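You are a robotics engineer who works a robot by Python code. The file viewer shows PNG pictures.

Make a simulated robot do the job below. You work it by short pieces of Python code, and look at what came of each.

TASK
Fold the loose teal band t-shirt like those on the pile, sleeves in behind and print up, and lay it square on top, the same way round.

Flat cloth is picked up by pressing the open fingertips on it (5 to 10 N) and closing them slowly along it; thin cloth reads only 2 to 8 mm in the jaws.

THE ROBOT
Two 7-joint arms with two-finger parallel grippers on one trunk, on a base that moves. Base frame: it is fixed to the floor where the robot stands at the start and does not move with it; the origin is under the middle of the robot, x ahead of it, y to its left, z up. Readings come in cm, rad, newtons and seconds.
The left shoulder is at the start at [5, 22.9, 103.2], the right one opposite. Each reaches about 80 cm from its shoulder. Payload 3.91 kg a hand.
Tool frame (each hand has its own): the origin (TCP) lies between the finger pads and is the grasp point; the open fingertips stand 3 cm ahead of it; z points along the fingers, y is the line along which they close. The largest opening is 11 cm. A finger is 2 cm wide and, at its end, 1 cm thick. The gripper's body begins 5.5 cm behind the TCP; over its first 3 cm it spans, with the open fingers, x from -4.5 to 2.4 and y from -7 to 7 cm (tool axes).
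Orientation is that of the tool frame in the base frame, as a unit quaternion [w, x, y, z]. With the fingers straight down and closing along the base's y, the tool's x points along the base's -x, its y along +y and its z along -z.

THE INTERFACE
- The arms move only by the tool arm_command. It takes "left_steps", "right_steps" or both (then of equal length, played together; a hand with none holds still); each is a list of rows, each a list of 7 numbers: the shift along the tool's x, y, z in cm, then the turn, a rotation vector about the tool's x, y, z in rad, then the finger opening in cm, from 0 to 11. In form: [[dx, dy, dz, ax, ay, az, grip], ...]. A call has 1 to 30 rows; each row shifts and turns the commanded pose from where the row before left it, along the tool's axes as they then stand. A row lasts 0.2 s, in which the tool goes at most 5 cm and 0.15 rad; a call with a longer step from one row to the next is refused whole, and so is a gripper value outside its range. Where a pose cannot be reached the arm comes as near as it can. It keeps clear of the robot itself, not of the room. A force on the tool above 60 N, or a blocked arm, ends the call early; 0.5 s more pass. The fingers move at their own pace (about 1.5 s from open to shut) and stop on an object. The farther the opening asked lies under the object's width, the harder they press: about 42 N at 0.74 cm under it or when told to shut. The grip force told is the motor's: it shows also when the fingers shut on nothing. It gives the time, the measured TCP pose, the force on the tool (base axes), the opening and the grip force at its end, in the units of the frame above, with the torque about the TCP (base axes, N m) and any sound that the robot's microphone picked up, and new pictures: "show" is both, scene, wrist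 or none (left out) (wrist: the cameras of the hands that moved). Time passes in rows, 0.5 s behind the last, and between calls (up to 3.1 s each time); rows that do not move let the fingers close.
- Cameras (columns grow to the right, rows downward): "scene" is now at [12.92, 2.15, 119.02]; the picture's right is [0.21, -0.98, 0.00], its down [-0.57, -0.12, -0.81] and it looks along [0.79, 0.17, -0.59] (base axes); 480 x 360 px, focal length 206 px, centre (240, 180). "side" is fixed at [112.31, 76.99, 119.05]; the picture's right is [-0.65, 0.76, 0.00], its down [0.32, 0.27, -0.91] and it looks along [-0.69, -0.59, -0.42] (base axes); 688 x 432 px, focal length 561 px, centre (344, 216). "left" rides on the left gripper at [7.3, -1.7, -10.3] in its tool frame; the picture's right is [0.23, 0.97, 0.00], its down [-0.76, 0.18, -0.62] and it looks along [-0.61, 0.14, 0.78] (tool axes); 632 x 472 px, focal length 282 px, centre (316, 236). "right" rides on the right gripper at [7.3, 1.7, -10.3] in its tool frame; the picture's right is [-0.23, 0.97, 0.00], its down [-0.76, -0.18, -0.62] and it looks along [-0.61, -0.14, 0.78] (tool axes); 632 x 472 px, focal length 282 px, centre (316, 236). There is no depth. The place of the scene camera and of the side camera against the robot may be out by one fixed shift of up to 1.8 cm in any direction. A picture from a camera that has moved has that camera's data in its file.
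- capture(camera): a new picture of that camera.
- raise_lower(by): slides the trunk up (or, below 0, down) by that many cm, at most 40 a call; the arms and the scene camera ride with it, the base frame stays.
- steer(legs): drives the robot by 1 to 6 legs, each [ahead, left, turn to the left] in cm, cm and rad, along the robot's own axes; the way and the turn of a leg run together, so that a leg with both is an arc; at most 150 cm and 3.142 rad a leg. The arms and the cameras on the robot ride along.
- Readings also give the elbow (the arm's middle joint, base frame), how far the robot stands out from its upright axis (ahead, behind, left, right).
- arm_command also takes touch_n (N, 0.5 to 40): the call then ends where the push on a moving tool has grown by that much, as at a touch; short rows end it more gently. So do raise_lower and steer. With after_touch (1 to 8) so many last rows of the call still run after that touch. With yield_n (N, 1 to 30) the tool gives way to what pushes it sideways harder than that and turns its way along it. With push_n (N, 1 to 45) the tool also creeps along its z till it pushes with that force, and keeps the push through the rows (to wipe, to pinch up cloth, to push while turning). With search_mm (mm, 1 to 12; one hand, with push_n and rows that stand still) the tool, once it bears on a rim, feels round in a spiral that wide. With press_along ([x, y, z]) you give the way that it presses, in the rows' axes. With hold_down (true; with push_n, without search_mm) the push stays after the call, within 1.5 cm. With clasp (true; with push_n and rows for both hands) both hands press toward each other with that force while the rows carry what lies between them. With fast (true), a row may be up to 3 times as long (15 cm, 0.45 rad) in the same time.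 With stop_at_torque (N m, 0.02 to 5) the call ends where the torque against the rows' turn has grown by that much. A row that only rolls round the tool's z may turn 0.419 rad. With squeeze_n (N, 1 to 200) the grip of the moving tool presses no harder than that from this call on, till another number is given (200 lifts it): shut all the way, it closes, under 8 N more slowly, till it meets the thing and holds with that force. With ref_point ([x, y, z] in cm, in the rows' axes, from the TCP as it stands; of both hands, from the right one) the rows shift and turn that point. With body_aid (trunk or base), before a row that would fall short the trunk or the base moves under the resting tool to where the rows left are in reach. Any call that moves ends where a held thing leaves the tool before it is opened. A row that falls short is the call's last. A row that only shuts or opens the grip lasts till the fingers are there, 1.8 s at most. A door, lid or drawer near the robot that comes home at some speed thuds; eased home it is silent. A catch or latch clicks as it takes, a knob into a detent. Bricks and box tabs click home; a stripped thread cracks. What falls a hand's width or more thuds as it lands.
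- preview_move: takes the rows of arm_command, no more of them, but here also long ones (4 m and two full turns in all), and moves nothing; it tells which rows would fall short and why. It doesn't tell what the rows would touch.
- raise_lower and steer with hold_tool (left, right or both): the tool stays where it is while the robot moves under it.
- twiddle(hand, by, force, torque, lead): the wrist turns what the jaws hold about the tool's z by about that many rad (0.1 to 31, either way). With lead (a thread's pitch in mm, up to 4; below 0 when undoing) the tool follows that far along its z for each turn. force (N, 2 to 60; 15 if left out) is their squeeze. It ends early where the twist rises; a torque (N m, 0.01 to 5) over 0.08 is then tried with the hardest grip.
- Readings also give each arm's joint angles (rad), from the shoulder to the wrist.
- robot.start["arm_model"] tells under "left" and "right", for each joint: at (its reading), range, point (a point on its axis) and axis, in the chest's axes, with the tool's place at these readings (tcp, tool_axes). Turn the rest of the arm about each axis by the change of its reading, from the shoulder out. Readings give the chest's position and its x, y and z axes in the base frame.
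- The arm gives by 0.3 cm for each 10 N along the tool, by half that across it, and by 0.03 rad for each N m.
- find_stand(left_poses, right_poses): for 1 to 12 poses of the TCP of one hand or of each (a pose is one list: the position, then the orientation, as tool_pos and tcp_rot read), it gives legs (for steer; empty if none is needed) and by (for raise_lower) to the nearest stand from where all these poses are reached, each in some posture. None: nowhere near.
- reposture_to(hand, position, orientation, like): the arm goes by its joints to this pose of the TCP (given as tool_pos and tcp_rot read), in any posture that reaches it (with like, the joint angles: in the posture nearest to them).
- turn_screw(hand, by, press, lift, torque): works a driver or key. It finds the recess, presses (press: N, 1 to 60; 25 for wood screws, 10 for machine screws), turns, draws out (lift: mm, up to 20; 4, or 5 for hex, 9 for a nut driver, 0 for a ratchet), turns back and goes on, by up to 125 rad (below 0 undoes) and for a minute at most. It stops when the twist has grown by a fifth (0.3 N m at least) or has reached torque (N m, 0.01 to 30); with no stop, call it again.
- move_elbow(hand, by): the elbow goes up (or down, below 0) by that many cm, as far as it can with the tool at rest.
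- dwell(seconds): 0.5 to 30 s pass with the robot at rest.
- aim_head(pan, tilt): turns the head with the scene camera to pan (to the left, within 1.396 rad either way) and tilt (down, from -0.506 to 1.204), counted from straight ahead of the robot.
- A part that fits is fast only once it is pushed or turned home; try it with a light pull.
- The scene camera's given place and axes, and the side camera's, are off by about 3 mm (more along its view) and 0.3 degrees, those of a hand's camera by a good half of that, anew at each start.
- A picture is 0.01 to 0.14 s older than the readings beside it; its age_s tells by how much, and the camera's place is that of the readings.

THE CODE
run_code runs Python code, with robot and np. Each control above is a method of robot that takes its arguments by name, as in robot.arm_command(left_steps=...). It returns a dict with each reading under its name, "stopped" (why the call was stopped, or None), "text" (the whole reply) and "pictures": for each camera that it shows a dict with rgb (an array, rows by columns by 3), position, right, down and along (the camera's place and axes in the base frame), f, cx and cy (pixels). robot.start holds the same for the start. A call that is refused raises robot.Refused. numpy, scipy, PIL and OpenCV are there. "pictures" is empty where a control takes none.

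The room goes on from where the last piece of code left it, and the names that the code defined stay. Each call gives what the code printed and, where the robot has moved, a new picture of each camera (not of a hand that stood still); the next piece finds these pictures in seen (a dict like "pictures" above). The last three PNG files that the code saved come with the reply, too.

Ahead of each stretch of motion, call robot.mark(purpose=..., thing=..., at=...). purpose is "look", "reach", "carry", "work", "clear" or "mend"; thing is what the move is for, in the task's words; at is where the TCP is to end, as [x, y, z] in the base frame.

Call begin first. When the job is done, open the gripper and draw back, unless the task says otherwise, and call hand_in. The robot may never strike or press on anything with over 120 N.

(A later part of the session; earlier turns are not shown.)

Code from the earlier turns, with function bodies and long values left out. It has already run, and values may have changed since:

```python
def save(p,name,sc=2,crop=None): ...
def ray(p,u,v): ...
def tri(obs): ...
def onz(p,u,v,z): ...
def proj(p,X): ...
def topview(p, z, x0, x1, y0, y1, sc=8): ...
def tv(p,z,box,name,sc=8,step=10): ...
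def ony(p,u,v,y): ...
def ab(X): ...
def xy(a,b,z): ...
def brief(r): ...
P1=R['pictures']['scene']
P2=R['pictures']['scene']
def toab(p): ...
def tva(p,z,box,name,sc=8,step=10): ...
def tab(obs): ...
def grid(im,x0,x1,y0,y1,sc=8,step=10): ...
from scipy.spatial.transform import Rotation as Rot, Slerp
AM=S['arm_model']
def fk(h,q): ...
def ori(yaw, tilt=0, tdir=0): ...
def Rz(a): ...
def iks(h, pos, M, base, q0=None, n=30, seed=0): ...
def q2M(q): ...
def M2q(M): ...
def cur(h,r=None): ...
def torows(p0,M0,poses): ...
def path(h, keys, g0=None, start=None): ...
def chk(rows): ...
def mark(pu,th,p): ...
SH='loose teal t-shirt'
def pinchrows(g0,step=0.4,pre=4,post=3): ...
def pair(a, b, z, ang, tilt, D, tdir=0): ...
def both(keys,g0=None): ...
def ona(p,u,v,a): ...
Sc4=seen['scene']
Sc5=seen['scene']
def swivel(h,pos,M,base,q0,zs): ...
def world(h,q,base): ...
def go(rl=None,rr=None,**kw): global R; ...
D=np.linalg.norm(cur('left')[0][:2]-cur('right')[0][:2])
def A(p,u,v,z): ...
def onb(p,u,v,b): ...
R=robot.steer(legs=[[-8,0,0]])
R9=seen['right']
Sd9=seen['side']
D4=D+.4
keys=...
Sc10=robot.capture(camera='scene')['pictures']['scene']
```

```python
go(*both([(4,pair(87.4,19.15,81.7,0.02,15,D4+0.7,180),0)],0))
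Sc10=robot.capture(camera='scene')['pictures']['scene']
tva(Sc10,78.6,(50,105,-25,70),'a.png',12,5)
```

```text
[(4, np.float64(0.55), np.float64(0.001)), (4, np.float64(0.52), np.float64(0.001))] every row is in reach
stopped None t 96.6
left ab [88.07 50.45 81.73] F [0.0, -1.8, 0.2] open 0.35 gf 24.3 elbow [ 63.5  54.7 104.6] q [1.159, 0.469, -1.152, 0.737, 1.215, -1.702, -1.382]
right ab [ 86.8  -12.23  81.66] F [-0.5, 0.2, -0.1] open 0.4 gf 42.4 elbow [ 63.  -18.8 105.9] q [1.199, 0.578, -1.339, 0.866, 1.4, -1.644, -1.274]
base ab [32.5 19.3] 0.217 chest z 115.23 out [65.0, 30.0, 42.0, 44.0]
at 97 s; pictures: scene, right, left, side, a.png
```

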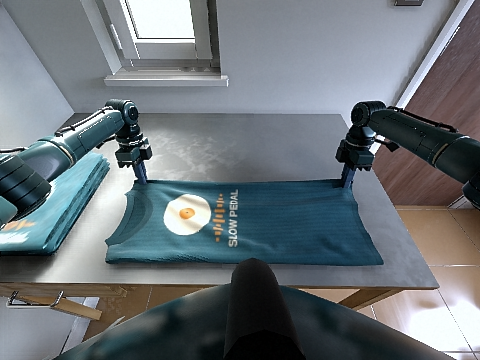

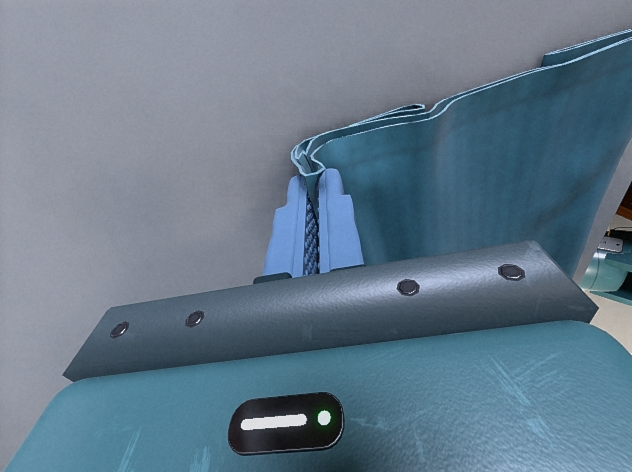

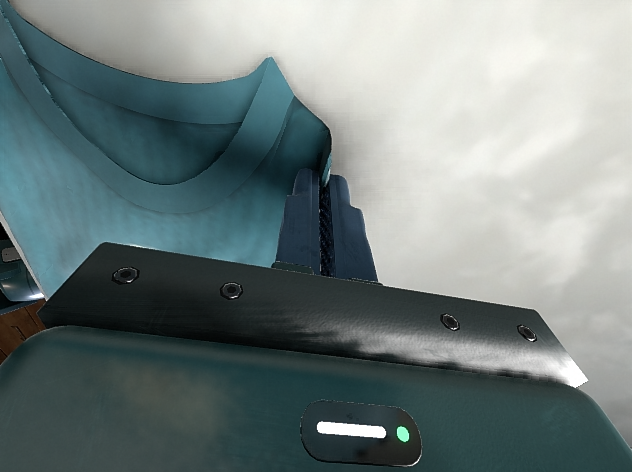

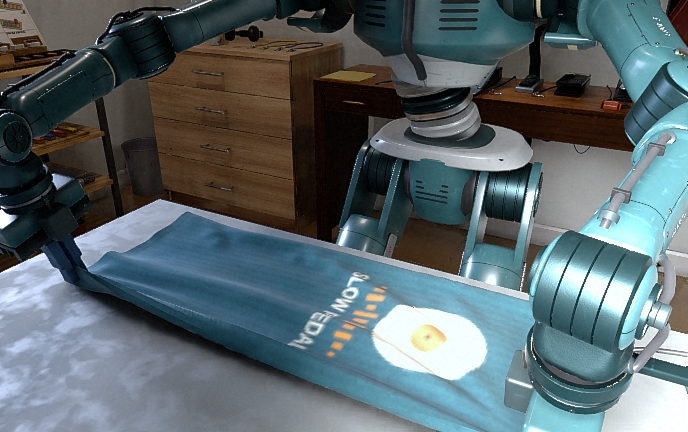

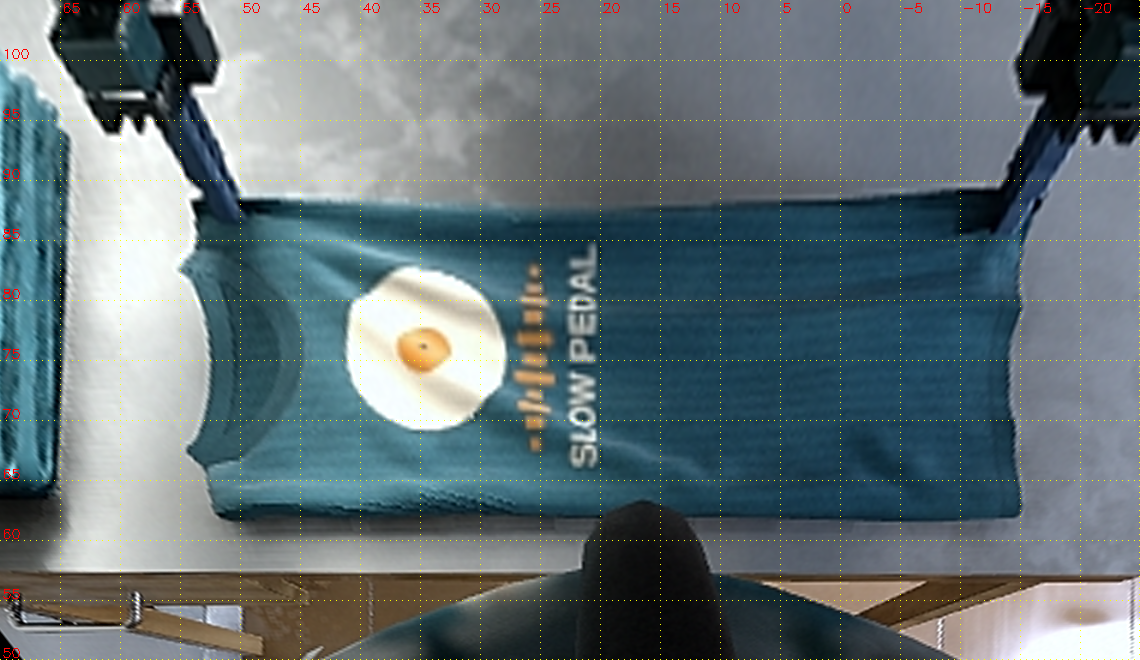

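```python
print('wall/table line P2',[A(P2,*uv,77.6) for uv in[(140,174.5),(158,168),(240,138),(274,126.5)]])
print('wall/table line now',[A(Sc10,*uv,77.6) for uv in[(75,113),(50,137),(36,150)]])
print('wall/table P1',[A(P1,*uv,77.6) for uv in[(128,133.5),(105,147)]])
print('corner',tab([(P2,274,126.5),(Sc10,75,113),(P1,128,133.5),(Sc5,65,123)]))
def jac(h,q):
    p,M,_=fk(h,q);J=np.zeros((6,7))
    for i in range(7):
        dq=np.zeros(7);dq[i]=1e-5;p2,M2,_=fk(h,q+dq)
        J[:3,i]=(p2-p)/1e-5;J[3:,i]=Rot.from_matrix(M2@M.T).as_rotvec()/1e-5
    return p,M,J
def track(h,q,poses,base,k=0.0):
    Rb=Rz(base[2]);o=np.array([base[0],base[1],base[3]]);q=np.array(q,float);rg=np.array(AM[h]['range']);out=[]
    for P_,M_ in poses:
        pt=Rb.T@(np.array(P_)-o);Mt=Rb.T@M_
        for it in range(4):
            p,M,J=jac(h,q);e=np.r_[pt-p,Rot.from_matrix(Mt@M.T).as_rotvec()]
            Jp=np.linalg.pinv(J);dq=Jp@e
            if it==0: dq+=k*(np.eye(7)-Jp@J)@(rg.mean(1)-q)
            q=q+dq
        out.append(q.copy())
    return np.array(out)
def lin(ks,n=6):
    out=[]
    for (p0,M0),(p1,M1) in zip(ks[:-1],ks[1:]):
        sl=Slerp([0,1],Rot.from_matrix([M0,M1]))
        for t in np.arange(1,n+1)/n: out.append((np.array(p0)*(1-t)+np.array(p1)*t,sl(t).as_matrix()))
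    return out
b0=(32.5,19.3,0.007,115.2)
ks=[pair(59.2,19.15,106.2,.02,0,D4,180)]+[pair(*x,D4,180) for x in[(59.1,19.15,102.8,0.02,0),(62,19.15,99.5,0.02,1),(69.2,19.15,93,0.02,5),(75.8,19.15,87.4,0.02,9),(81.5,19.15,83.4,0.02,13),(85.3,19.15,81.7,0.02,15)]]
for k in(0,0.01,0.03):
    print(k,np.round(track('left',[1.213,1.426,-0.759,2.396,1.883,-1.913,-0.597],lin([x[0] for x in ks],4),b0,k)[-1],2),np.round(track('right',[1.442,1.529,-0.988,2.442,1.925,-1.859,-0.585],lin([x[1] for x in ks],4),b0,k)[-1],2))
print('seen [1.107, 0.56, -1.143, 0.941, 1.236, -1.721, -1.281] [1.173, 0.661, -1.339, 1.044, 1.408, -1.637, -1.183]')
```

```text
wall/table line P2 [array([58.1, 97.3, 77.6]), array([64.8, 97.3, 77.6]), array([106.1,  97.7,  77.6]), array([130.1,  97. ,  77.6])]
wall/table line now [array([130.5,  96.8,  77.6]), array([112.2,  97.2,  77.6]), array([104.2,  97.5,  77.6])]
wall/table P1 [array([130.6,  97.2,  77.6]), array([115.4,  97.6,  77.6])]
corner (array([130.28,  96.91,  77.62]), array([0.21, 0.2 , 0.14, 0.14]))
0 [ 1.12  0.57 -1.17  0.94  1.26 -1.71 -1.28] [ 1.18  0.67 -1.36  1.05  1.43 -1.63 -1.18]
0.01 [ 1.09  0.55 -1.09  0.94  1.2  -1.74 -1.29] [ 1.12  0.65 -1.22  1.05  1.33 -1.69 -1.19]
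0.03 [ 1.04  0.53 -0.99  0.94  1.11 -1.78 -1.3 ] [ 1.03  0.62 -1.04  1.05  1.2  -1.76 -1.21]
seen [1.107, 0.56, -1.143, 0.941, 1.236, -1.721, -1.281] [1.173, 0.661, -1.339, 1.044, 1.408, -1.637, -1.183]
at 97 s; pictures: none, as the robot has not moved
```

```python
def pair2(a,b,z,phi,tilt,D=22.7,leanL=0,leanR=0):
    x=np.array([np.cos(np.radians(phi)),np.sin(np.radians(phi))]);c=np.array([a,b]);M=ori(phi,tilt,phi+90)
    ry=lambda l:Rot.from_rotvec([0,-np.radians(l),0]).as_matrix()   # fingers lean toward tool -x (the left hand's outside)
    return ([*(c-x*D/2),z],M@ry(leanL)),([*(c+x*D/2),z],M@ry(leanR))
def report(h,qs,base,tag):
    rg=np.array(AM[h]['range']);mg=np.minimum(qs-rg[:,0],rg[:,1]-qs)
    W=np.array([world(h,q,base)[2] for q in qs]);i=np.unravel_index(mg.argmin(),mg.shape)
    print('  ',tag,h,'margin %.2f (j%d)'%(mg.min(),i[1]+1),'|q6|min %.2f'%np.abs(qs[:,5]).min(),'maxstep %.2f'%np.abs(np.diff(qs,axis=0)).max(),'elbow b max %.0f zmin %.0f'%(W[:,3,1].max(),W[:,3,2].min()),'end q',np.round(qs[-1],2),'elb',np.round(W[-1,3]))
def rel(base0,base1,pose):
    # where a pose that rides with the robot lies at base0, if it is to be `pose` at base1
    p,M=pose;R1_=Rz(base1[2]);R0=Rz(base0[2])
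    return R0@(R1_.T@(np.array(p)-np.array([base1[0],base1[1],base1[3]])))+np.array([base0[0],base0[1],base0[3]]),R0@R1_.T@M
for bb in(19.3,36):
    base=(32.5,bb,0.007,115.2);print('base b',bb)
    P0=pair2(75.2,19.2,81,0,0)
    for s in sorted(iks('left',*P0[0],base,n=14),key=lambda s:(s[0][5]>0,s[1][2])): print(' L',s)
    print(' R',iks('right',*P0[1],base,q0=np.array([1.2,0.58,-1.34,0.87,1.4,-1.64,-2.0])))
```

```text
base b 19.3
 L (array([ 0.86,  0.27, -1.38,  1.92,  0.91, -1.76, -1.63]), array([60., 49., 96.]), np.float64(0.0))
 L (array([ 0.94,  0.28, -1.47,  1.92,  0.97, -1.69, -1.58]), array([62., 49., 98.]), np.float64(0.0))
 L (array([ 0.52,  0.15, -1.05,  1.92, -2.57,  2.01,  1.23]), array([54., 45., 89.]), np.float64(0.0))
 L (array([ 0.88,  0.27, -1.41,  1.92, -2.21,  1.74,  1.53]), array([61., 49., 96.]), np.float64(0.0))
 L (array([ 1.33,  0.25, -1.85,  1.92, -1.91,  1.34,  1.74]), array([ 67.,  48., 108.]), np.float64(0.0))
 L (array([ 1.62,  0.12, -2.13,  1.92, -1.73,  1.04,  1.82]), array([ 68.,  45., 116.]), np.float64(0.0))
 R [(array([ 1.19,  0.05, -1.42,  0.95,  1.19, -1.46, -2.24]), array([ 67.,  -3., 104.]), np.float64(0.0))]
base b 36
 L (array([ 0.51, -0.4 , -1.04,  1.35,  0.26, -1.93, -1.98]), array([52., 45., 91.]), np.float64(0.0))
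 L (array([ 0.73, -0.31, -1.26,  1.35,  0.62, -1.83, -1.76]), array([57., 48., 94.]), np.float64(0.0))
 L (array([ 0.79, -0.29, -1.32,  1.35,  0.71, -1.79, -1.71]), array([58., 48., 95.]), np.float64(0.0))
 L (array([ 0.51, -0.4 , -1.05,  1.35, -2.86,  1.93,  1.17]), array([52., 45., 91.]), np.float64(0.0))
 L (array([ 1.59, -0.4 , -2.1 ,  1.35, -1.43,  1.05,  1.7 ]), array([ 65.,  45., 115.]), np.float64(0.0))
 R [(array([ 1.16,  0.5 , -1.38,  1.27,  1.23, -1.45, -2.38]), array([ 64.,   0., 104.]), np.float64(0.0))]
at 97 s; pictures: none, as the robot has not moved
```

```python
def simall(bb,qL0,layb,tl=60,lean=8,show=True,cz=115.2):
    base=(32.5,bb,0.007,cz)
    lay=[pair2(99,79.1,120,-90,tl,leanL=lean),pair2(97,79.1,112,-90,tl,leanL=lean),pair2(80,79.1,98,-90,tl,leanL=lean),pair2(63,79.1,85.7,-90,tl,leanL=lean)]
    K=[pair2(75.2,19.2,81,0,0),pair2(75.2,30,93,0,15),pair2(75.2,46,112,-5,40),pair2(80,46,121,-40,55,leanL=lean/2),(rel(base,layb,lay[0][0]),rel(base,layb,lay[0][1]))]
    res={}
    for i,(h,q0) in enumerate((('left',qL0),('right',[1.19,0.3,-1.4,1.1,1.2,-1.46,-2.3]))):
        q=iks(h,*K[0][i],base,q0=np.array(q0))[0][0]
        qs=track(h,q,lin([k[i] for k in K],6),base);report(h,qs,base,'lift')
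        qs2=track(h,qs[-1],lin([k[i] for k in lay],6),layb);report(h,qs2,layb,'lay ')
        res[h]=(qs,qs2)
    return res
for bb in(24,30):
  for qL0 in([0.88,0.0,-1.41,1.7,-2.21,1.74,1.53],[0.65,-0.1,-1.15,1.7,-2.5,1.9,1.3]):
    print('bb',bb,qL0);simall(bb,qL0,(27,56,0.21,115.2))
```

```text
bb 24 [0.88, 0.0, -1.41, 1.7, -2.21, 1.74, 1.53]
   lift left margin -0.79 (j6) |q6|min 0.94 maxstep 0.45 elbow b max 68 zmin 99 end q [ 1.71  0.31 -1.28  0.78 -2.17  0.94 -1.16] elb [ 67.  55. 120.]
   lay  left margin -0.57 (j5) |q6|min 0.89 maxstep 0.20 elbow b max 109 zmin 107 end q [ 0.77  1.25 -1.54  2.27 -3.43  1.    0.03] elb [ 29. 109. 107.]
   lift right margin 0.11 (j2) |q6|min 1.22 maxstep 0.23 elbow b max 12 zmin 104 end q [ 1.69 -0.07 -1.16  0.74  0.48 -1.3  -0.61] elb [ 68.   5. 120.]
   lay  right margin -0.02 (j6) |q6|min 1.32 maxstep 0.17 elbow b max 44 zmin 96 end q [ 0.91  0.02 -1.75  1.85 -0.11 -2.03  0.26] elb [60. 41. 96.]
bb 24 [0.65, -0.1, -1.15, 1.7, -2.5, 1.9, 1.3]
   lift left margin -3.12 (j6) |q6|min 1.96 maxstep 0.45 elbow b max 57 zmin 93 end q [ 1.44 -0.   -0.15  0.77  0.11  5.13  1.57] elb [ 68.  47. 113.]
   lay  left margin -3.38 (j6) |q6|min 4.98 maxstep 0.20 elbow b max 87 zmin 85 end q [-0.32  0.24  0.04  2.27  0.16  5.39  1.59] elb [18. 85. 86.]
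   lift right margin 0.11 (j2) |q6|min 1.22 maxstep 0.23 elbow b max 12 zmin 104 end q [ 1.69 -0.07 -1.16  0.74  0.48 -1.3  -0.61] elb [ 68.   5. 120.]
   lay  right margin -0.02 (j6) |q6|min 1.32 maxstep 0.17 elbow b max 44 zmin 96 end q [ 0.91  0.02 -1.75  1.85 -0.11 -2.03  0.26] elb [60. 41. 96.]
bb 30 [0.88, 0.0, -1.41, 1.7, -2.21, 1.74, 1.53]
   lift left margin -0.93 (j6) |q6|min 0.92 maxstep 0.45 elbow b max 70 zmin 99 end q [ 1.73  0.31 -1.32  0.78 -2.14  0.92 -1.15] elb [ 67.  61. 120.]
   lay  left margin -0.57 (j5) |q6|min 0.88 maxstep 0.20 elbow b max 109 zmin 107 end q [ 0.82  1.25 -1.59  2.27 -3.44  1.01  0.05] elb [ 30. 109. 107.]
   lift right margin 0.32 (j2) |q6|min 1.27 maxstep 0.26 elbow b max 12 zmin 104 end q [ 1.68 -0.07 -1.15  0.74  0.47 -1.31 -0.62] elb [ 68.  11. 119.]
   lay  right margin -0.02 (j6) |q6|min 1.32 maxstep 0.17 elbow b max 44 zmin 96 end q [ 0.9   0.02 -1.74  1.85 -0.12 -2.03  0.25] elb [60. 41. 96.]
bb 30 [0.65, -0.1, -1.15, 1.7, -2.5, 1.9, 1.3]
   lift left margin -3.12 (j6) |q6|min 1.93 maxstep 0.45 elbow b max 52 zmin 94 end q [ 1.44 -0.11  0.11  0.77 -0.1   5.13  1.45] elb [ 68.  50. 113.]
   lay  left margin -3.30 (j6) |q6|min 4.97 maxstep 0.20 elbow b max 83 zmin 84 end q [-0.28 -0.11  0.21  2.27  0.27  5.31  1.16] elb [21. 75. 85.]
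   lift right margin 0.32 (j2) |q6|min 1.27 maxstep 0.26 elbow b max 12 zmin 104 end q [ 1.68 -0.07 -1.15  0.74  0.47 -1.31 -0.62] elb [ 68.  11. 119.]
   lay  right margin -0.02 (j6) |q6|min 1.32 maxstep 0.17 elbow b max 44 zmin 96 end q [ 0.9   0.02 -1.74  1.85 -0.12 -2.03  0.25] elb [60. 41. 96.]
at 97 s; pictures: none, as the robot has not moved
```

```python
def pair2(a,b,z,phi,tilt,D=22.0,leanL=0,leanR=0,tiltL=None):
    # phi: direction from left hand to right hand; fingers tilt toward phi+90 (the collar side); lean: toward the left hand's outside
    x=np.array([np.cos(np.radians(phi)),np.sin(np.radians(phi))]);c=np.array([a,b])
    ry=lambda l:Rot.from_rotvec([0,np.radians(l),0]).as_matrix()
    return ([*(c-x*D/2),z],ori(phi+180,tilt if tiltL is None else tiltL,phi+90)@ry(leanL)),([*(c+x*D/2),z],ori(phi,tilt,phi+90)@ry(-leanR))
def swiv(h,q,pose,base,z):
    Rb=Rz(base[2]);o=np.array([base[0],base[1],base[3]]);pt=Rb.T@(np.array(pose[0])-o);Mt=Rb.T@pose[1];q=np.array(q,float)
    for it in range(200):
        p,M,J=jac(h,q);e=np.r_[pt-p,Rot.from_matrix(Mt@M.T).as_rotvec()];q=q+np.linalg.pinv(J)@e
        n=np.linalg.svd(J)[2][-1];z0=fk(h,q)[2][3][2]+base[3];g=(fk(h,q+1e-4*n)[2][3][2]+base[3]-z0)/1e-4
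        if abs(z-z0)<0.05 or abs(g)<0.3: break
        q=q+n*np.clip((z-z0)/g,-0.05,0.05)
    return q
def simall(bb,ba,layb,tl=55,lL=25,lR=12,dz=(0,)):
    base=(ba,bb,0.007,115.2);base2=(ba,bb,0.007,layb[3]);up=layb[3]-115.2
    lay=[pair2(*x,-90,tl,leanL=lL,leanR=lR) for x in[(99,79.1,120),(97,79.1,112),(80,79.1,98),(63,79.1,85.7)]]
    K=[pair2(75.2,19.2,81,0,0),pair2(75.2,31,93,0,8,tiltL=0),pair2(75.2,45,120-up,-12,20,tiltL=5)]
    K2=[pair2(75.2,45,120,-12,20,tiltL=5),pair2(84,45,121,-55,35,leanL=10,leanR=5),(rel(base2,layb,lay[0][0]),rel(base2,layb,lay[0][1]))]
    for i,(h,q0) in enumerate((('left',[1.1,0.1,-1.6,1.7,1.1,-1.5,1.5]),('right',[1.19,0.3,-1.4,1.1,1.2,-1.46,-2.3]))):
        q=iks(h,*K[0][i],base,q0=np.array(q0))[0][0]
        qs=track(h,q,lin([k[i] for k in K],5),base);report(h,qs,base,'peel')
        qs=track(h,qs[-1],lin([k[i] for k in K2],6),base2);report(h,qs,base2,'turn')
        for d in (dz if h=='left' else (0,)):
            q=swiv(h,qs[-1],lay[0][i],layb,world(h,qs[-1],layb)[2][3][2]+d)
            qs2=track(h,q,lin([k[i] for k in lay],6),layb);report(h,qs2,layb,'lay %d'%d)
print(pair2(63,79.1,85.7,-90,55,leanL=25,leanR=12)[0][1].round(2))
for layb in[(30,50,0.25,128),(32,45,0.35,128)]:
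    print(layb);simall(30,34,layb,dz=(0,-5,-10))
```

```text
[[-0.35  0.57  0.74]
 [ 0.91 -0.    0.42]
 [ 0.24  0.82 -0.52]]
(30, 50, 0.25, 128)
   peel left margin -0.09 (j6) |q6|min 1.66 maxstep 0.11 elbow b max 73 zmin 101 end q [ 1.43  0.74 -0.98  2.3   1.82 -2.09  1.37] elb [ 63.  73. 113.]
   turn left margin -0.25 (j6) |q6|min 1.00 maxstep 0.30 elbow b max 73 zmin 126 end q [ 1.56  0.35 -1.47  0.92  0.66 -1.   -0.8 ] elb [ 69.  62. 128.]
   lay 0 left margin 0.62 (j4) |q6|min 0.97 maxstep 0.17 elbow b max 101 zmin 114 end q [ 0.75  1.01 -1.78  1.89 -0.42 -1.21  0.24] elb [ 35. 101. 114.]
   lay -5 left margin 0.62 (j4) |q6|min 1.05 maxstep 0.17 elbow b max 99 zmin 110 end q [ 0.26  0.98 -1.16  1.89 -0.5  -1.08 -0.04] elb [ 28.  99. 110.]
   lay -10 left margin 0.46 (j2) |q6|min 0.69 maxstep 0.17 elbow b max 84 zmin 99 end q [-0.33  0.37 -0.17  1.89 -0.47 -0.69 -0.93] elb [ 19.  82. 100.]
   peel right margin 0.29 (j2) |q6|min 1.52 maxstep 0.07 elbow b max 12 zmin 104 end q [ 1.52 -0.11 -1.1   1.04  1.36 -1.61 -1.83] elb [ 70.  12. 115.]
   turn right margin 0.35 (j2) |q6|min 1.19 maxstep 0.14 elbow b max 11 zmin 124 end q [ 1.43  0.01 -1.17  0.97  0.45 -1.19 -0.47] elb [ 70.   9. 124.]
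   lay 0 right margin 0.37 (j2) |q6|min 1.15 maxstep 0.12 elbow b max 38 zmin 103 end q [ 0.62 -0.03 -1.75  1.48 -0.34 -1.57  0.33] elb [ 57.  36. 103.]
(32, 45, 0.35, 128)
   peel left margin -0.09 (j6) |q6|min 1.66 maxstep 0.11 elbow b max 73 zmin 101 end q [ 1.43  0.74 -0.98  2.3   1.82 -2.09  1.37] elb [ 63.  73. 113.]
   turn left margin -0.25 (j6) |q6|min 0.90 maxstep 0.36 elbow b max 73 zmin 126 end q [ 1.56  0.28 -1.45  0.8   0.72 -0.9  -0.93] elb [ 69.  60. 128.]
   lay 0 left margin 0.69 (j4) |q6|min 0.85 maxstep 0.18 elbow b max 96 zmin 115 end q [ 0.71  1.04 -1.68  1.82 -0.46 -1.01  0.18] elb [ 31.  96. 115.]
   lay -5 left margin 0.62 (j2) |q6|min 0.84 maxstep 0.18 elbow b max 92 zmin 108 end q [ 0.11  0.94 -0.88  1.82 -0.49 -0.84 -0.22] elb [ 24.  92. 109.]
   lay -10 left margin 0.31 (j2) |q6|min 0.55 maxstep 0.18 elbow b max 76 zmin 97 end q [-0.27  0.15  0.08  1.82 -0.05 -0.55 -1.6 ] elb [21. 70. 98.]
   peel right margin 0.29 (j2) |q6|min 1.52 maxstep 0.07 elbow b max 12 zmin 104 end q [ 1.52 -0.11 -1.1   1.04  1.36 -1.61 -1.83] elb [ 70.  12. 115.]
   turn right margin 0.35 (j2) |q6|min 1.27 maxstep 0.14 elbow b max 11 zmin 124 end q [ 1.43  0.03 -1.19  1.01  0.41 -1.27 -0.38] elb [ 70.   8. 124.]
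   lay 0 right margin 0.26 (j2) |q6|min 1.24 maxstep 0.11 elbow b max 37 zmin 103 end q [ 0.64 -0.14 -1.76  1.34 -0.28 -1.62  0.41] elb [ 59.  37. 103.]
at 97 s; pictures: none, as the robot has not moved
```

```python
def simall(ba,bb,hd,layb,tl=55,lL=25,lR=12,dz=(0,)):
    cz=layb[3];base=(ba,bb,hd,cz)
    lay=[pair2(*x,-90,tl,leanL=lL,leanR=lR) for x in[(99,79.1,120),(97,79.1,112),(80,79.1,98),(63,79.1,85.7)]]
    K=[pair2(75.2,19.2,81,0,0),pair2(75.2,31,93,0,5,tiltL=0),pair2(75.2,44,107,-5,18,tiltL=0),pair2(77,47,118,-25,25,tiltL=10),pair2(87,46,121,-60,40,leanL=10,leanR=5),(rel(base,layb,lay[0][0]),rel(base,layb,lay[0][1]))]
    for i,h in enumerate(('left','right')):
        # from the present posture, riding with the trunk and base
        b0=(32.5,19.3,0.007,115.2);c=rel(base,b0,cur(h)[:2])
        pre=(np.array(K[0][i][0])+[0,0,6],K[0][i][1])
        qs=track(h,R[h+'_joint angles'],lin([c,pre,K[0][i]],8),base);report(h,qs,base,'reach')
        qs=track(h,qs[-1],lin([k[i] for k in K],6),base);report(h,qs,base,'lift')
        for d in (dz if h=='left' else (0,)):
            q=swiv(h,qs[-1],lay[0][i],layb,world(h,qs[-1],layb)[2][3][2]+d)
            qs2=track(h,q,lin([k[i] for k in lay],6),layb);report(h,qs2,layb,'lay %d'%d)
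for st in[(35,28,0.007),(34,24,0.2)]:
  for layb in[(32,46,0.3,127.7)]:
    print(st,layb);simall(*st,layb,dz=(0,-4,-8))
```

```text
(35, 28, 0.007) (32, 46, 0.3, 127.7)
   reach left margin 0.25 (j6) |q6|min 1.59 maxstep 0.39 elbow b max 66 zmin 101 end q [ 0.53 -0.03 -1.36  1.43  0.51 -1.59  1.33] elb [ 56.  48. 101.]
   lift left margin -0.45 (j6) |q6|min 1.01 maxstep 0.30 elbow b max 72 zmin 101 end q [ 1.46  0.36 -1.22  0.92  0.55 -1.01 -0.96] elb [ 69.  60. 125.]
   lay 0 left margin 0.63 (j4) |q6|min 0.96 maxstep 0.16 elbow b max 97 zmin 113 end q [ 0.48  1.08 -1.42  1.87 -0.49 -1.02  0.1 ] elb [ 30.  97. 113.]
   lay -4 left margin 0.63 (j4) |q6|min 0.88 maxstep 0.16 elbow b max 93 zmin 108 end q [ 0.    0.95 -0.8   1.87 -0.51 -0.88 -0.21] elb [ 24.  93. 109.]
   lay -8 left margin 0.38 (j2) |q6|min 0.56 maxstep 0.16 elbow b max 77 zmin 97 end q [-0.34  0.19  0.06  1.87 -0.15 -0.56 -1.44] elb [20. 73. 98.]
   reach right margin 0.39 (j6) |q6|min 1.19 maxstep 0.14 elbow b max -0 zmin 112 end q [ 1.02  0.24 -1.55  0.99  1.17 -1.19 -2.31] elb [ 66.  -0. 112.]
   lift right margin 0.25 (j2) |q6|min 1.23 maxstep 0.13 elbow b max 12 zmin 112 end q [ 1.47 -0.01 -1.27  0.97  0.49 -1.23 -0.37] elb [ 71.   8. 125.]
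   lay 0 right margin 0.24 (j2) |q6|min 1.20 maxstep 0.11 elbow b max 38 zmin 104 end q [ 0.7  -0.16 -1.84  1.37 -0.21 -1.63  0.44] elb [ 60.  38. 104.]
(34, 24, 0.2) (32, 46, 0.3, 127.7)
   reach left margin 0.27 (j6) |q6|min 1.57 maxstep 0.37 elbow b max 67 zmin 102 end q [ 0.55 -0.08 -1.39  1.38  0.53 -1.57  1.16] elb [ 51.  46. 102.]
   lift left margin -0.35 (j6) |q6|min 1.01 maxstep 0.24 elbow b max 69 zmin 102 end q [ 1.47  0.36 -1.25  0.92  0.57 -1.01 -0.95] elb [ 62.  62. 125.]
   lay 0 left margin 0.63 (j4) |q6|min 0.96 maxstep 0.16 elbow b max 97 zmin 114 end q [ 0.5   1.08 -1.46  1.87 -0.49 -1.02  0.12] elb [ 30.  97. 114.]
   lay -4 left margin 0.63 (j4) |q6|min 0.89 maxstep 0.16 elbow b max 94 zmin 108 end q [ 0.03  0.97 -0.85  1.87 -0.51 -0.89 -0.18] elb [ 25.  94. 109.]
   lay -8 left margin 0.44 (j2) |q6|min 0.58 maxstep 0.16 elbow b max 79 zmin 98 end q [-0.34  0.3  -0.01  1.87 -0.24 -0.58 -1.25] elb [20. 76. 99.]
   reach right margin 0.40 (j6) |q6|min 1.19 maxstep 0.12 elbow b max -3 zmin 112 end q [ 1.    0.41 -1.53  1.14  1.16 -1.19 -2.15] elb [ 70.  -3. 112.]
   lift right margin 0.39 (j2) |q6|min 1.22 maxstep 0.13 elbow b max 11 zmin 113 end q [ 1.48 -0.01 -1.28  0.97  0.5  -1.22 -0.36] elb [ 73.  11. 126.]
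   lay 0 right margin 0.24 (j2) |q6|min 1.19 maxstep 0.11 elbow b max 38 zmin 104 end q [ 0.71 -0.16 -1.86  1.37 -0.2  -1.63  0.46] elb [ 60.  38. 104.]
at 97 s; pictures: none, as the robot has not moved
```

```python
pl,Ml,_=cur('left');pr_,Mr,_=cur('right')
kl=[(1,pl,Ml,2.8),(2,pl,Ml,2.8),(6,pl+[0.8,4.2,1.2],Ml,2.8)]
kr=[(1,pr_,Mr,2.8),(2,pr_,Mr,2.8),(6,pr_+[0.8,-4.0,1.2],Mr,2.8)]
mark('clear',SH+': let go of the far fold',pl+[0.8,4.2,13.5])
go(path('left',kl,0),path('right',kr,0),squeeze_n=200)
R=robot.raise_lower(by=12.4);brief(R)
mark('reach',SH+': both side edges at half length',[63.9,19.2,81])
R=robot.steer(legs=[[2.5,8.7,0]]);brief(R)
Sc11=robot.capture(camera='scene')['pictures']['scene']
tva(Sc11,78.8,(50,105,-25,100),'a.png',11,5)
```

```text
[(6, np.float64(1.82), np.float64(0.0)), (6, np.float64(1.74), np.float64(0.0))] every row is in reach
stopped None t 98.9
left ab [88.89 54.73 82.96] F [0.2, -0.1, 0.5] open 2.75 gf 0.1 elbow [ 64.   54.9 106. ] q [1.21, 0.469, -1.145, 0.586, 1.199, -1.7, -1.525]
right ab [ 87.59 -16.22  82.94] F [0.1, -0.5, -0.1] open 2.8 gf 0.1 elbow [ 63.1 -19.  106.7] q [1.23, 0.59, -1.325, 0.754, 1.389, -1.663, -1.398]
base ab [32.5 19.3] 0.217 chest z 115.23 out [66.0, 30.0, 46.0, 46.0]
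stopped None t 101.0
left ab [88.89 54.7  95.19] F [0.5, -0.2, 0.3] open 2.75 gf 0.1 elbow [ 64.1  54.7 118.5] q [1.218, 0.469, -1.182, 0.579, 1.229, -1.689, -1.524]
right ab [ 87.61 -16.23  95.17] F [0.2, -1.0, 0.0] open 2.8 gf 0.1 elbow [ 63.3 -19.  119.4] q [1.244, 0.588, -1.365, 0.745, 1.419, -1.649, -1.4]
base ab [32.5 19.3] 0.217 chest z 127.65 out [66.0, 30.0, 46.0, 46.0]
stopped None t 102.7
left ab [91.3  63.32 95.28] F [0.2, -0.2, 0.1] open 2.75 gf 0.0 elbow [ 66.5  63.4 118.5] q [1.218, 0.473, -1.182, 0.588, 1.23, -1.689, -1.52]
right ab [90.07 -7.63 95.26] F [0.1, -0.4, 0.0] open 2.8 gf 0.2 elbow [ 65.7 -10.4 119.4] q [1.244, 0.588, -1.365, 0.747, 1.419, -1.649, -1.4]
base ab [34.7 28. ] 0.22 chest z 127.65 out [66.0, 30.0, 46.0, 46.0]
at 103 s; pictures: scene, right, left, side, a.png
```

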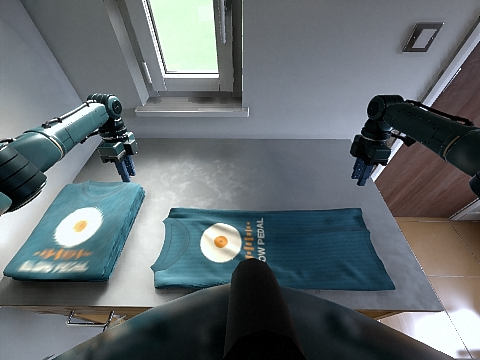

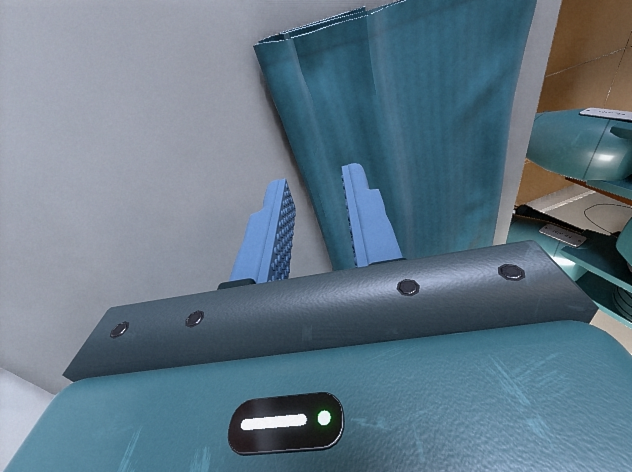

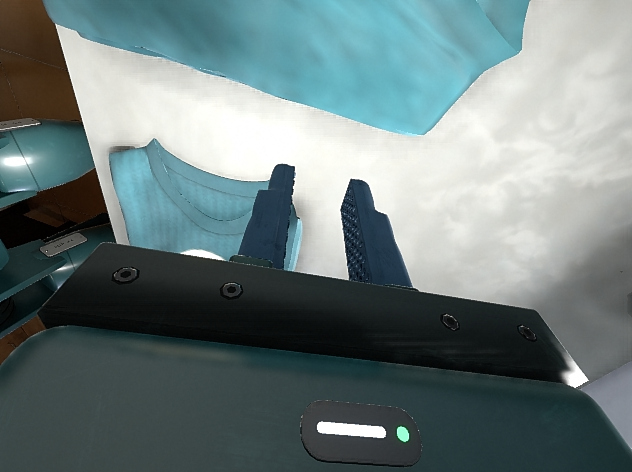

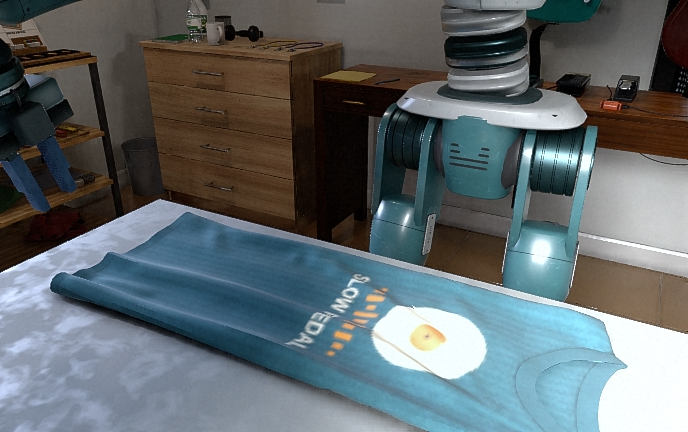

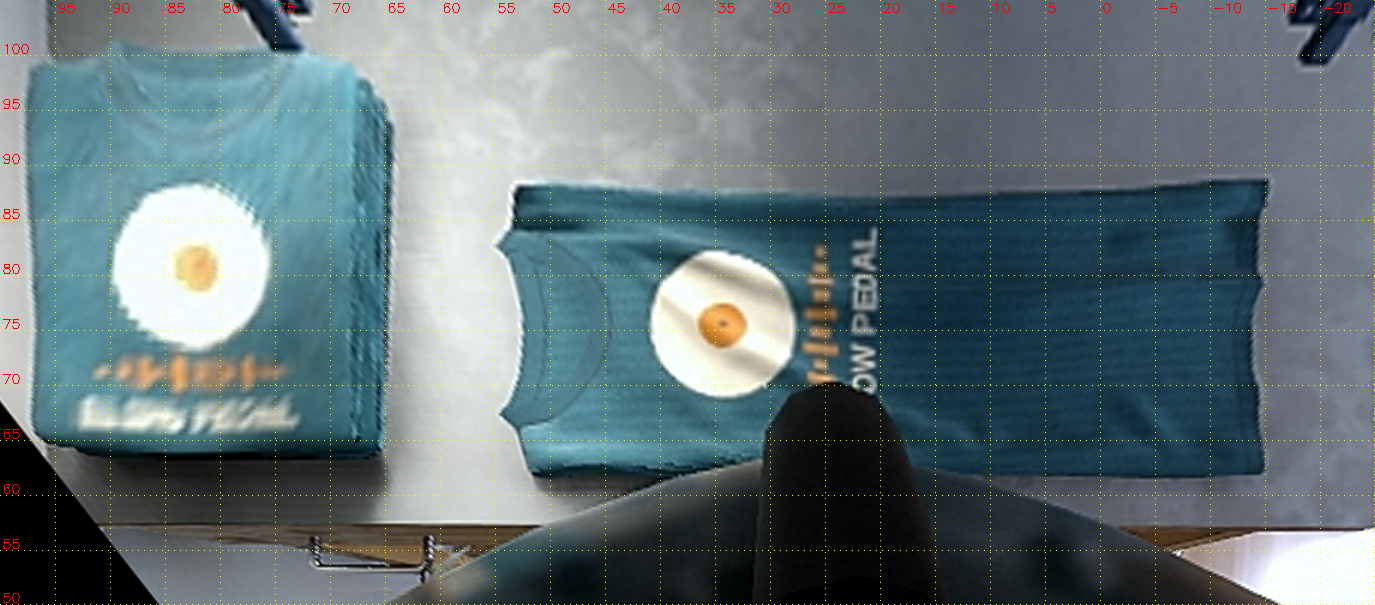

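```python
L11=seen['left'];R11=seen['right'];Sd11=seen['side']
print(tab([(Sc11,79.5,226),(P2,215.3,162.3),(Sc4,18.5,204.5),(Sc10,40,188)][:3]))
print('pile far right corner',tab([(L11,425,134),(Sc11,143,188)]),A(L11,425,134,81.5),A(L11,425,134,82.5))
print('neck pt',[A(L11,522,50,z) for z in(81.5,82.5)],'edge',[A(L11,*uv,82) for uv in[(330,112),(220,76),(100,42)]])
print('far edge R',[A(R11,*uv,78.6) for uv in[(254,47),(290,150),(335,268)]],'near edge R',[A(R11,*uv,78.2) for uv in[(535,2),(510,130),(497,240)]])
tva(Sc11,82.6,(55,105,55,100),'a.png',18,5)
save(Sd11,'b.png',2,(0,180,688,432))
```

```text
(array([78.17, 78.41, 83.43]), array([0.04, 0.13, 0.1 ]))
pile far right corner (array([96.16, 64.99, 80.68]), array([0.36, 0.36])) [96.3 65.  81.5] [96.2 65.2 82.5]
neck pt [array([99.7, 71.4, 81.5]), array([99.4, 71.4, 82.5])] edge [array([88.6, 64.6, 82. ]), array([79. , 64.8, 82. ]), array([67.8, 64.7, 82. ])]
far edge R [array([ 89.1, -13.9,  78.6]), array([88.9, -5.2, 78.6]), array([87.9, 12.2, 78.6])] near edge R [array([ 62.9, -10.5,  78.2]), array([63.1,  1.5, 78.2]), array([61.9, 19.6, 78.2])]
at 103 s; pictures: a.png, b.png
```

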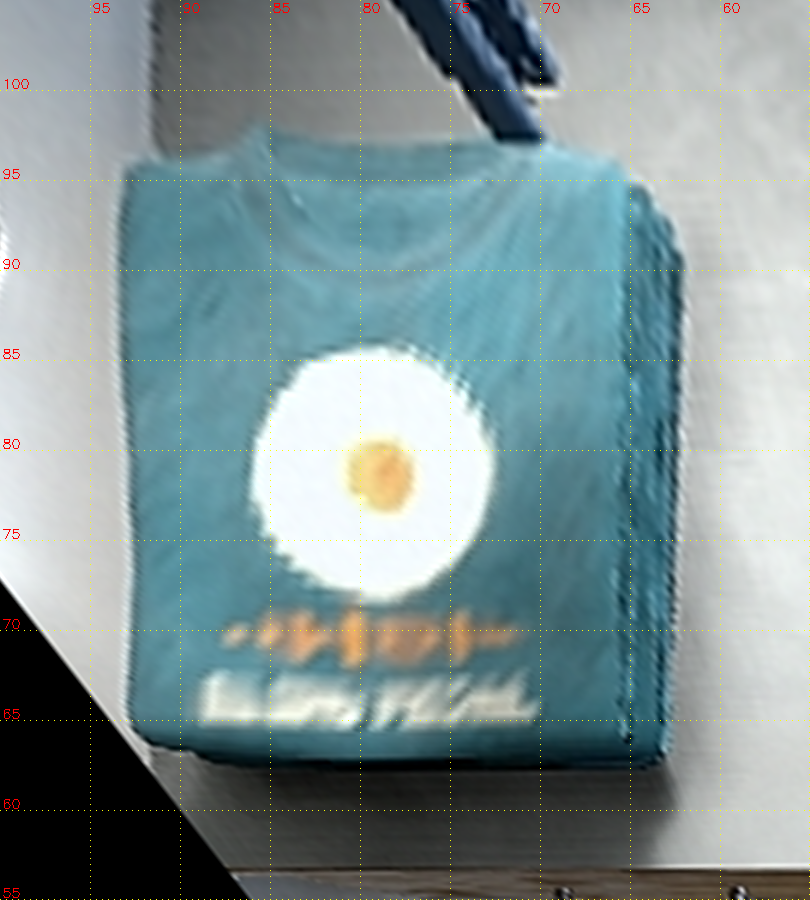

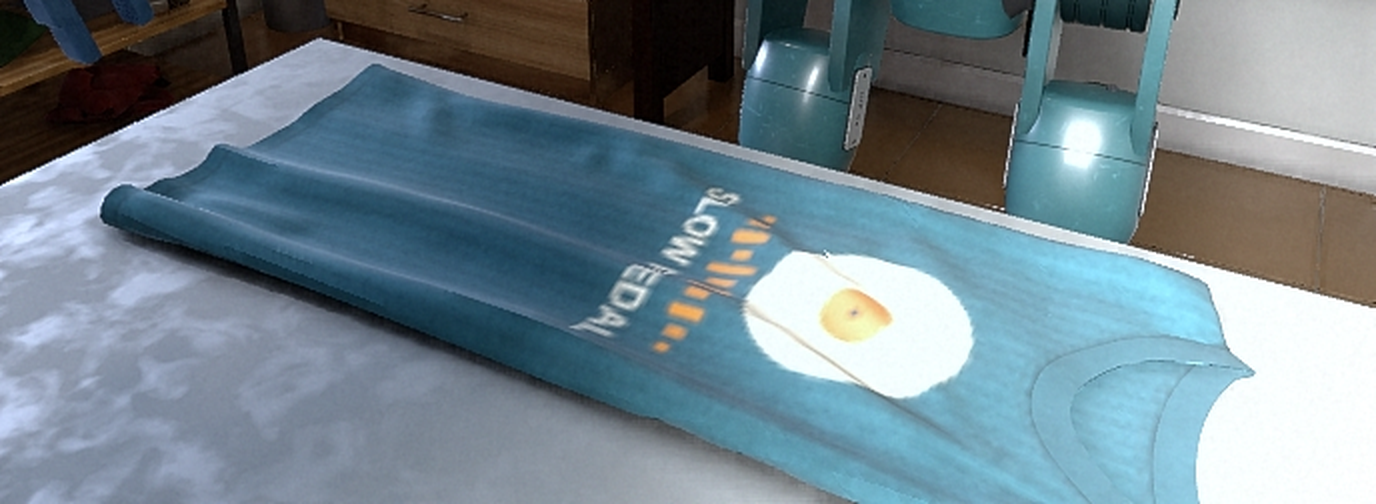

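```python
BF=18.5
rl=path('left',[(12,[69,28,90.5],ori(152,4,180),6.5),(19,[64.3,BF,84.5],ori(180),8)],2.8)
rr=path('right',[(12,[86.3,12.5,90.5],ori(-28,4,180),6.5),(19,[85.2,BF,84.5],ori(0),8)],2.8)
mark('reach',SH+': both side edges at half length',[64.3,BF,81])
go(rl,rr)
```

```text
[(19, np.float64(4.64), np.float64(0.093)), (19, np.float64(2.2), np.float64(0.093))] every row is in reach
stopped None t 108.0
left ab [64.34 18.55 84.47] F [0.4, 0.1, 0.1] open 8.12 gf 0.1 elbow [ 56.6  47.7 101.8] q [0.565, -0.045, -1.328, 1.508, 0.536, -1.681, 1.351]
right ab [85.15 18.52 84.52] F [0.6, -0.3, 0.0] open 8.07 gf 0.1 elbow [ 66.3  -2.9 113.2] q [1.065, 0.326, -1.543, 1.178, 1.169, -1.269, -2.227]
base ab [34.7 28. ] 0.22 chest z 127.63 out [60.0, 30.0, 30.0, 37.0]
at 108 s; pictures: scene, right, left, side
```

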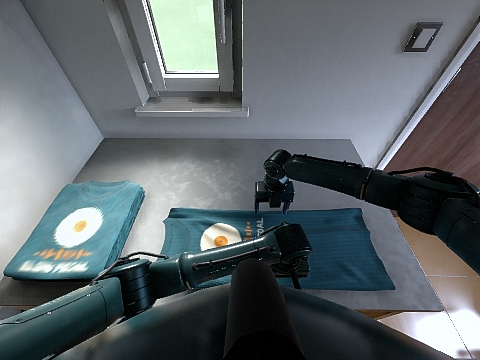

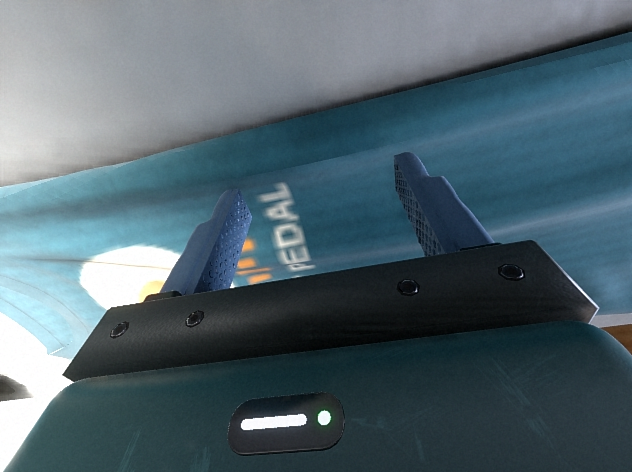

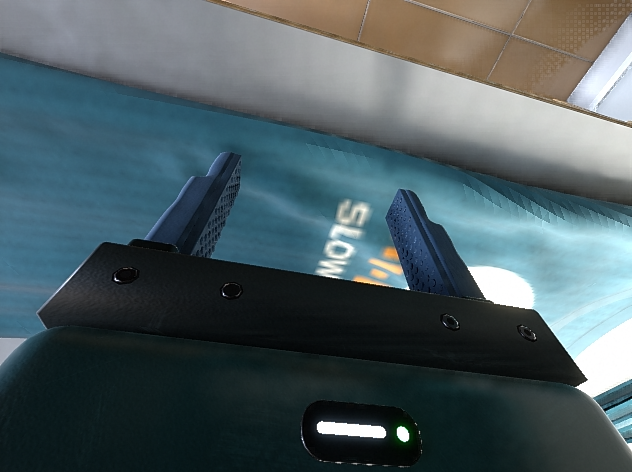

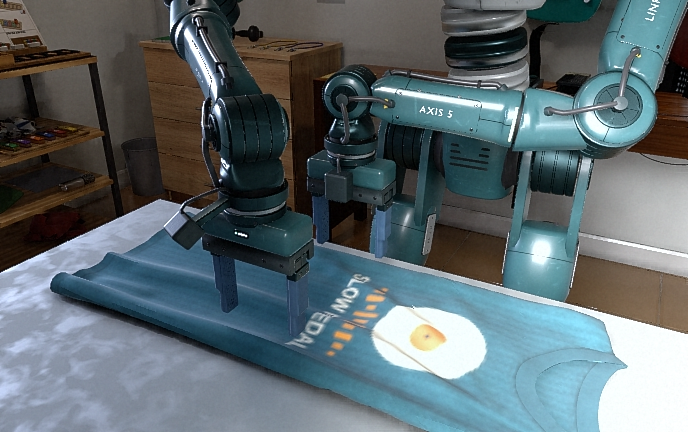

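```python
L12=seen['left'];R12=seen['right']
print('near edge',[A(L12,*uv,78.0) for uv in[(130,87),(220,109),(300,128),(420,158),(520,184)]],'text',A(L12,335,215,78.4))
print('far edge',[A(R12,*uv,78.0) for uv in[(140,158),(230,131),(320,111),(420,87),(520,63)]],'text',A(R12,291,200,78.6))
base=(34.7,28.0,0.01,127.6);layb=(32,46,0.3,127.6)
def both2(keys,g0=0):
    return path('left',[(k[0],*k[1][0],k[2]) for k in keys],g0),path('right',[(k[0],*k[1][1],k[2]) for k in keys],g0)
Dh=21.5
lay0=pair2(99,78.7,121,-90,55,Dh,25,12)
ks=[(5,pair2(74.75,30,93,0,4,Dh,tiltL=0),0),(10,pair2(74.75,43,106,-5,16,Dh,tiltL=0),0),(15,pair2(77,47,117,-25,24,Dh,tiltL=10),0),(22,pair2(87,46,121,-60,40,Dh,10,5),0),(30,(rel(base,layb,lay0[0]),rel(base,layb,lay0[1])),0)]
rl,rr=both2(ks,8);print(chk(rl),chk(rr));print(robot.preview_move(left_steps=rl,right_steps=rr)['text'])
```

```text
near edge [array([62.5,  7.8, 78. ]), array([62.5, 12.5, 78. ]), array([62.5, 17.1, 78. ]), array([62.5, 24.7, 78. ]), array([62.7, 32. , 78. ])] text [67.7 20.7 78.4]
far edge [array([87.9, 29.1, 78. ]), array([88.2, 22.9, 78. ]), array([88.1, 17.5, 78. ]), array([88., 12., 78.]), array([88.,  7., 78.])] text [83.2 20.6 78.6]
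(30, np.float64(4.65), np.float64(0.108)) (30, np.float64(4.09), np.float64(0.096))
every row is in reach
at 108 s; pictures: scene, side
```

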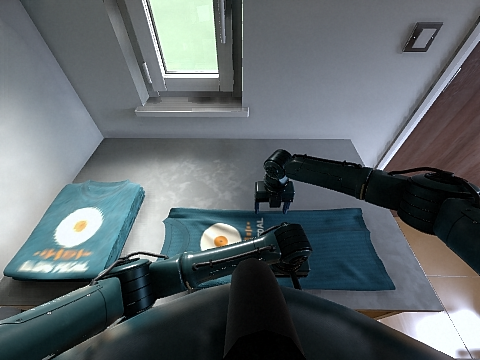

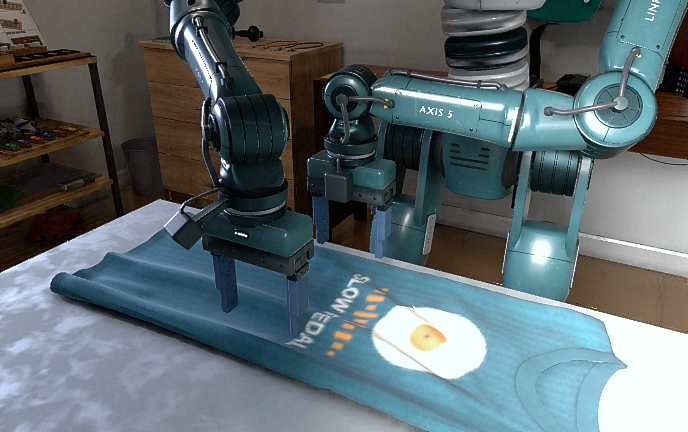

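```python
go(path('left',[(3,[64.7,BF,81.5],ori(180),8)],8),path('right',[(3,[85.9,BF,81.5],ori(0),8)],8))
mark('work',SH+': pinch all layers at half length',[64.7,BF,80.8])
pr=[[0,0,0,0,0,0,8]]*7+[[0,0,0,0,0,0,float(g)] for g in np.arange(7.6,3.5,-0.4)]
go(pr,pr,push_n=10)
for h in('left','right'): print(h,'T',np.round(ab(R[h+'_ft_torque']),3))
save(robot.capture(camera='left')['pictures']['left'],'a.png',4,(180,90,460,280))
save(robot.capture(camera='right')['pictures']['right'],'b.png',4,(180,90,460,280))
save(robot.capture(camera='side')['pictures']['side'],'c.png',4,(160,220,440,410))
```

```text
[(3, np.float64(1.0), np.float64(0.002)), (3, np.float64(1.04), np.float64(0.001))] every row is in reach
stopped None t 109.3
left ab [64.67 18.51 81.52] F [0.0, -0.1, 0.1] open 7.83 gf 0.3 elbow [ 56.1  47.2 101.5] q [0.548, -0.056, -1.34, 1.407, 0.525, -1.597, 1.306]
right ab [85.85 18.46 81.49] F [0.1, -0.5, 0.1] open 7.78 gf 0.0 elbow [ 66.   -1.  111.9] q [1.025, 0.267, -1.545, 1.033, 1.164, -1.211, -2.297]
base ab [34.7 28. ] 0.22 chest z 127.63 out [61.0, 30.0, 30.0, 35.0]
[(18, np.float64(0.0), np.float64(0.0)), (18, np.float64(0.0), np.float64(0.0))] every row is in reach
stopped stopped in row 18 (left hand): the held thing left the tool; the commanded pose is now the measured one t 115.7
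left ab [64.68 18.37 81.2 ] F [0.2, -0.3, 2.0] open 3.55 gf 0.5 elbow [ 55.9  47.1 101.5] q [0.543, -0.061, -1.339, 1.393, 0.517, -1.587, 1.299]
right ab [86.04 18.58 80.58] F [-0.6, -1.0, 2.6] open 3.52 gf 0.6 elbow [ 66.   -0.4 111.4] q [1.009, 0.244, -1.539, 0.986, 1.157, -1.19, -2.32]
base ab [34.7 28. ] 0.218 chest z 127.59 out [61.0, 30.0, 30.0, 34.0]
left T [-0.005  0.073  0.02 ]
right T [0.05  0.041 0.   ]
at 116 s; pictures: scene, right, left, side, a.png, b.png, c.png
```

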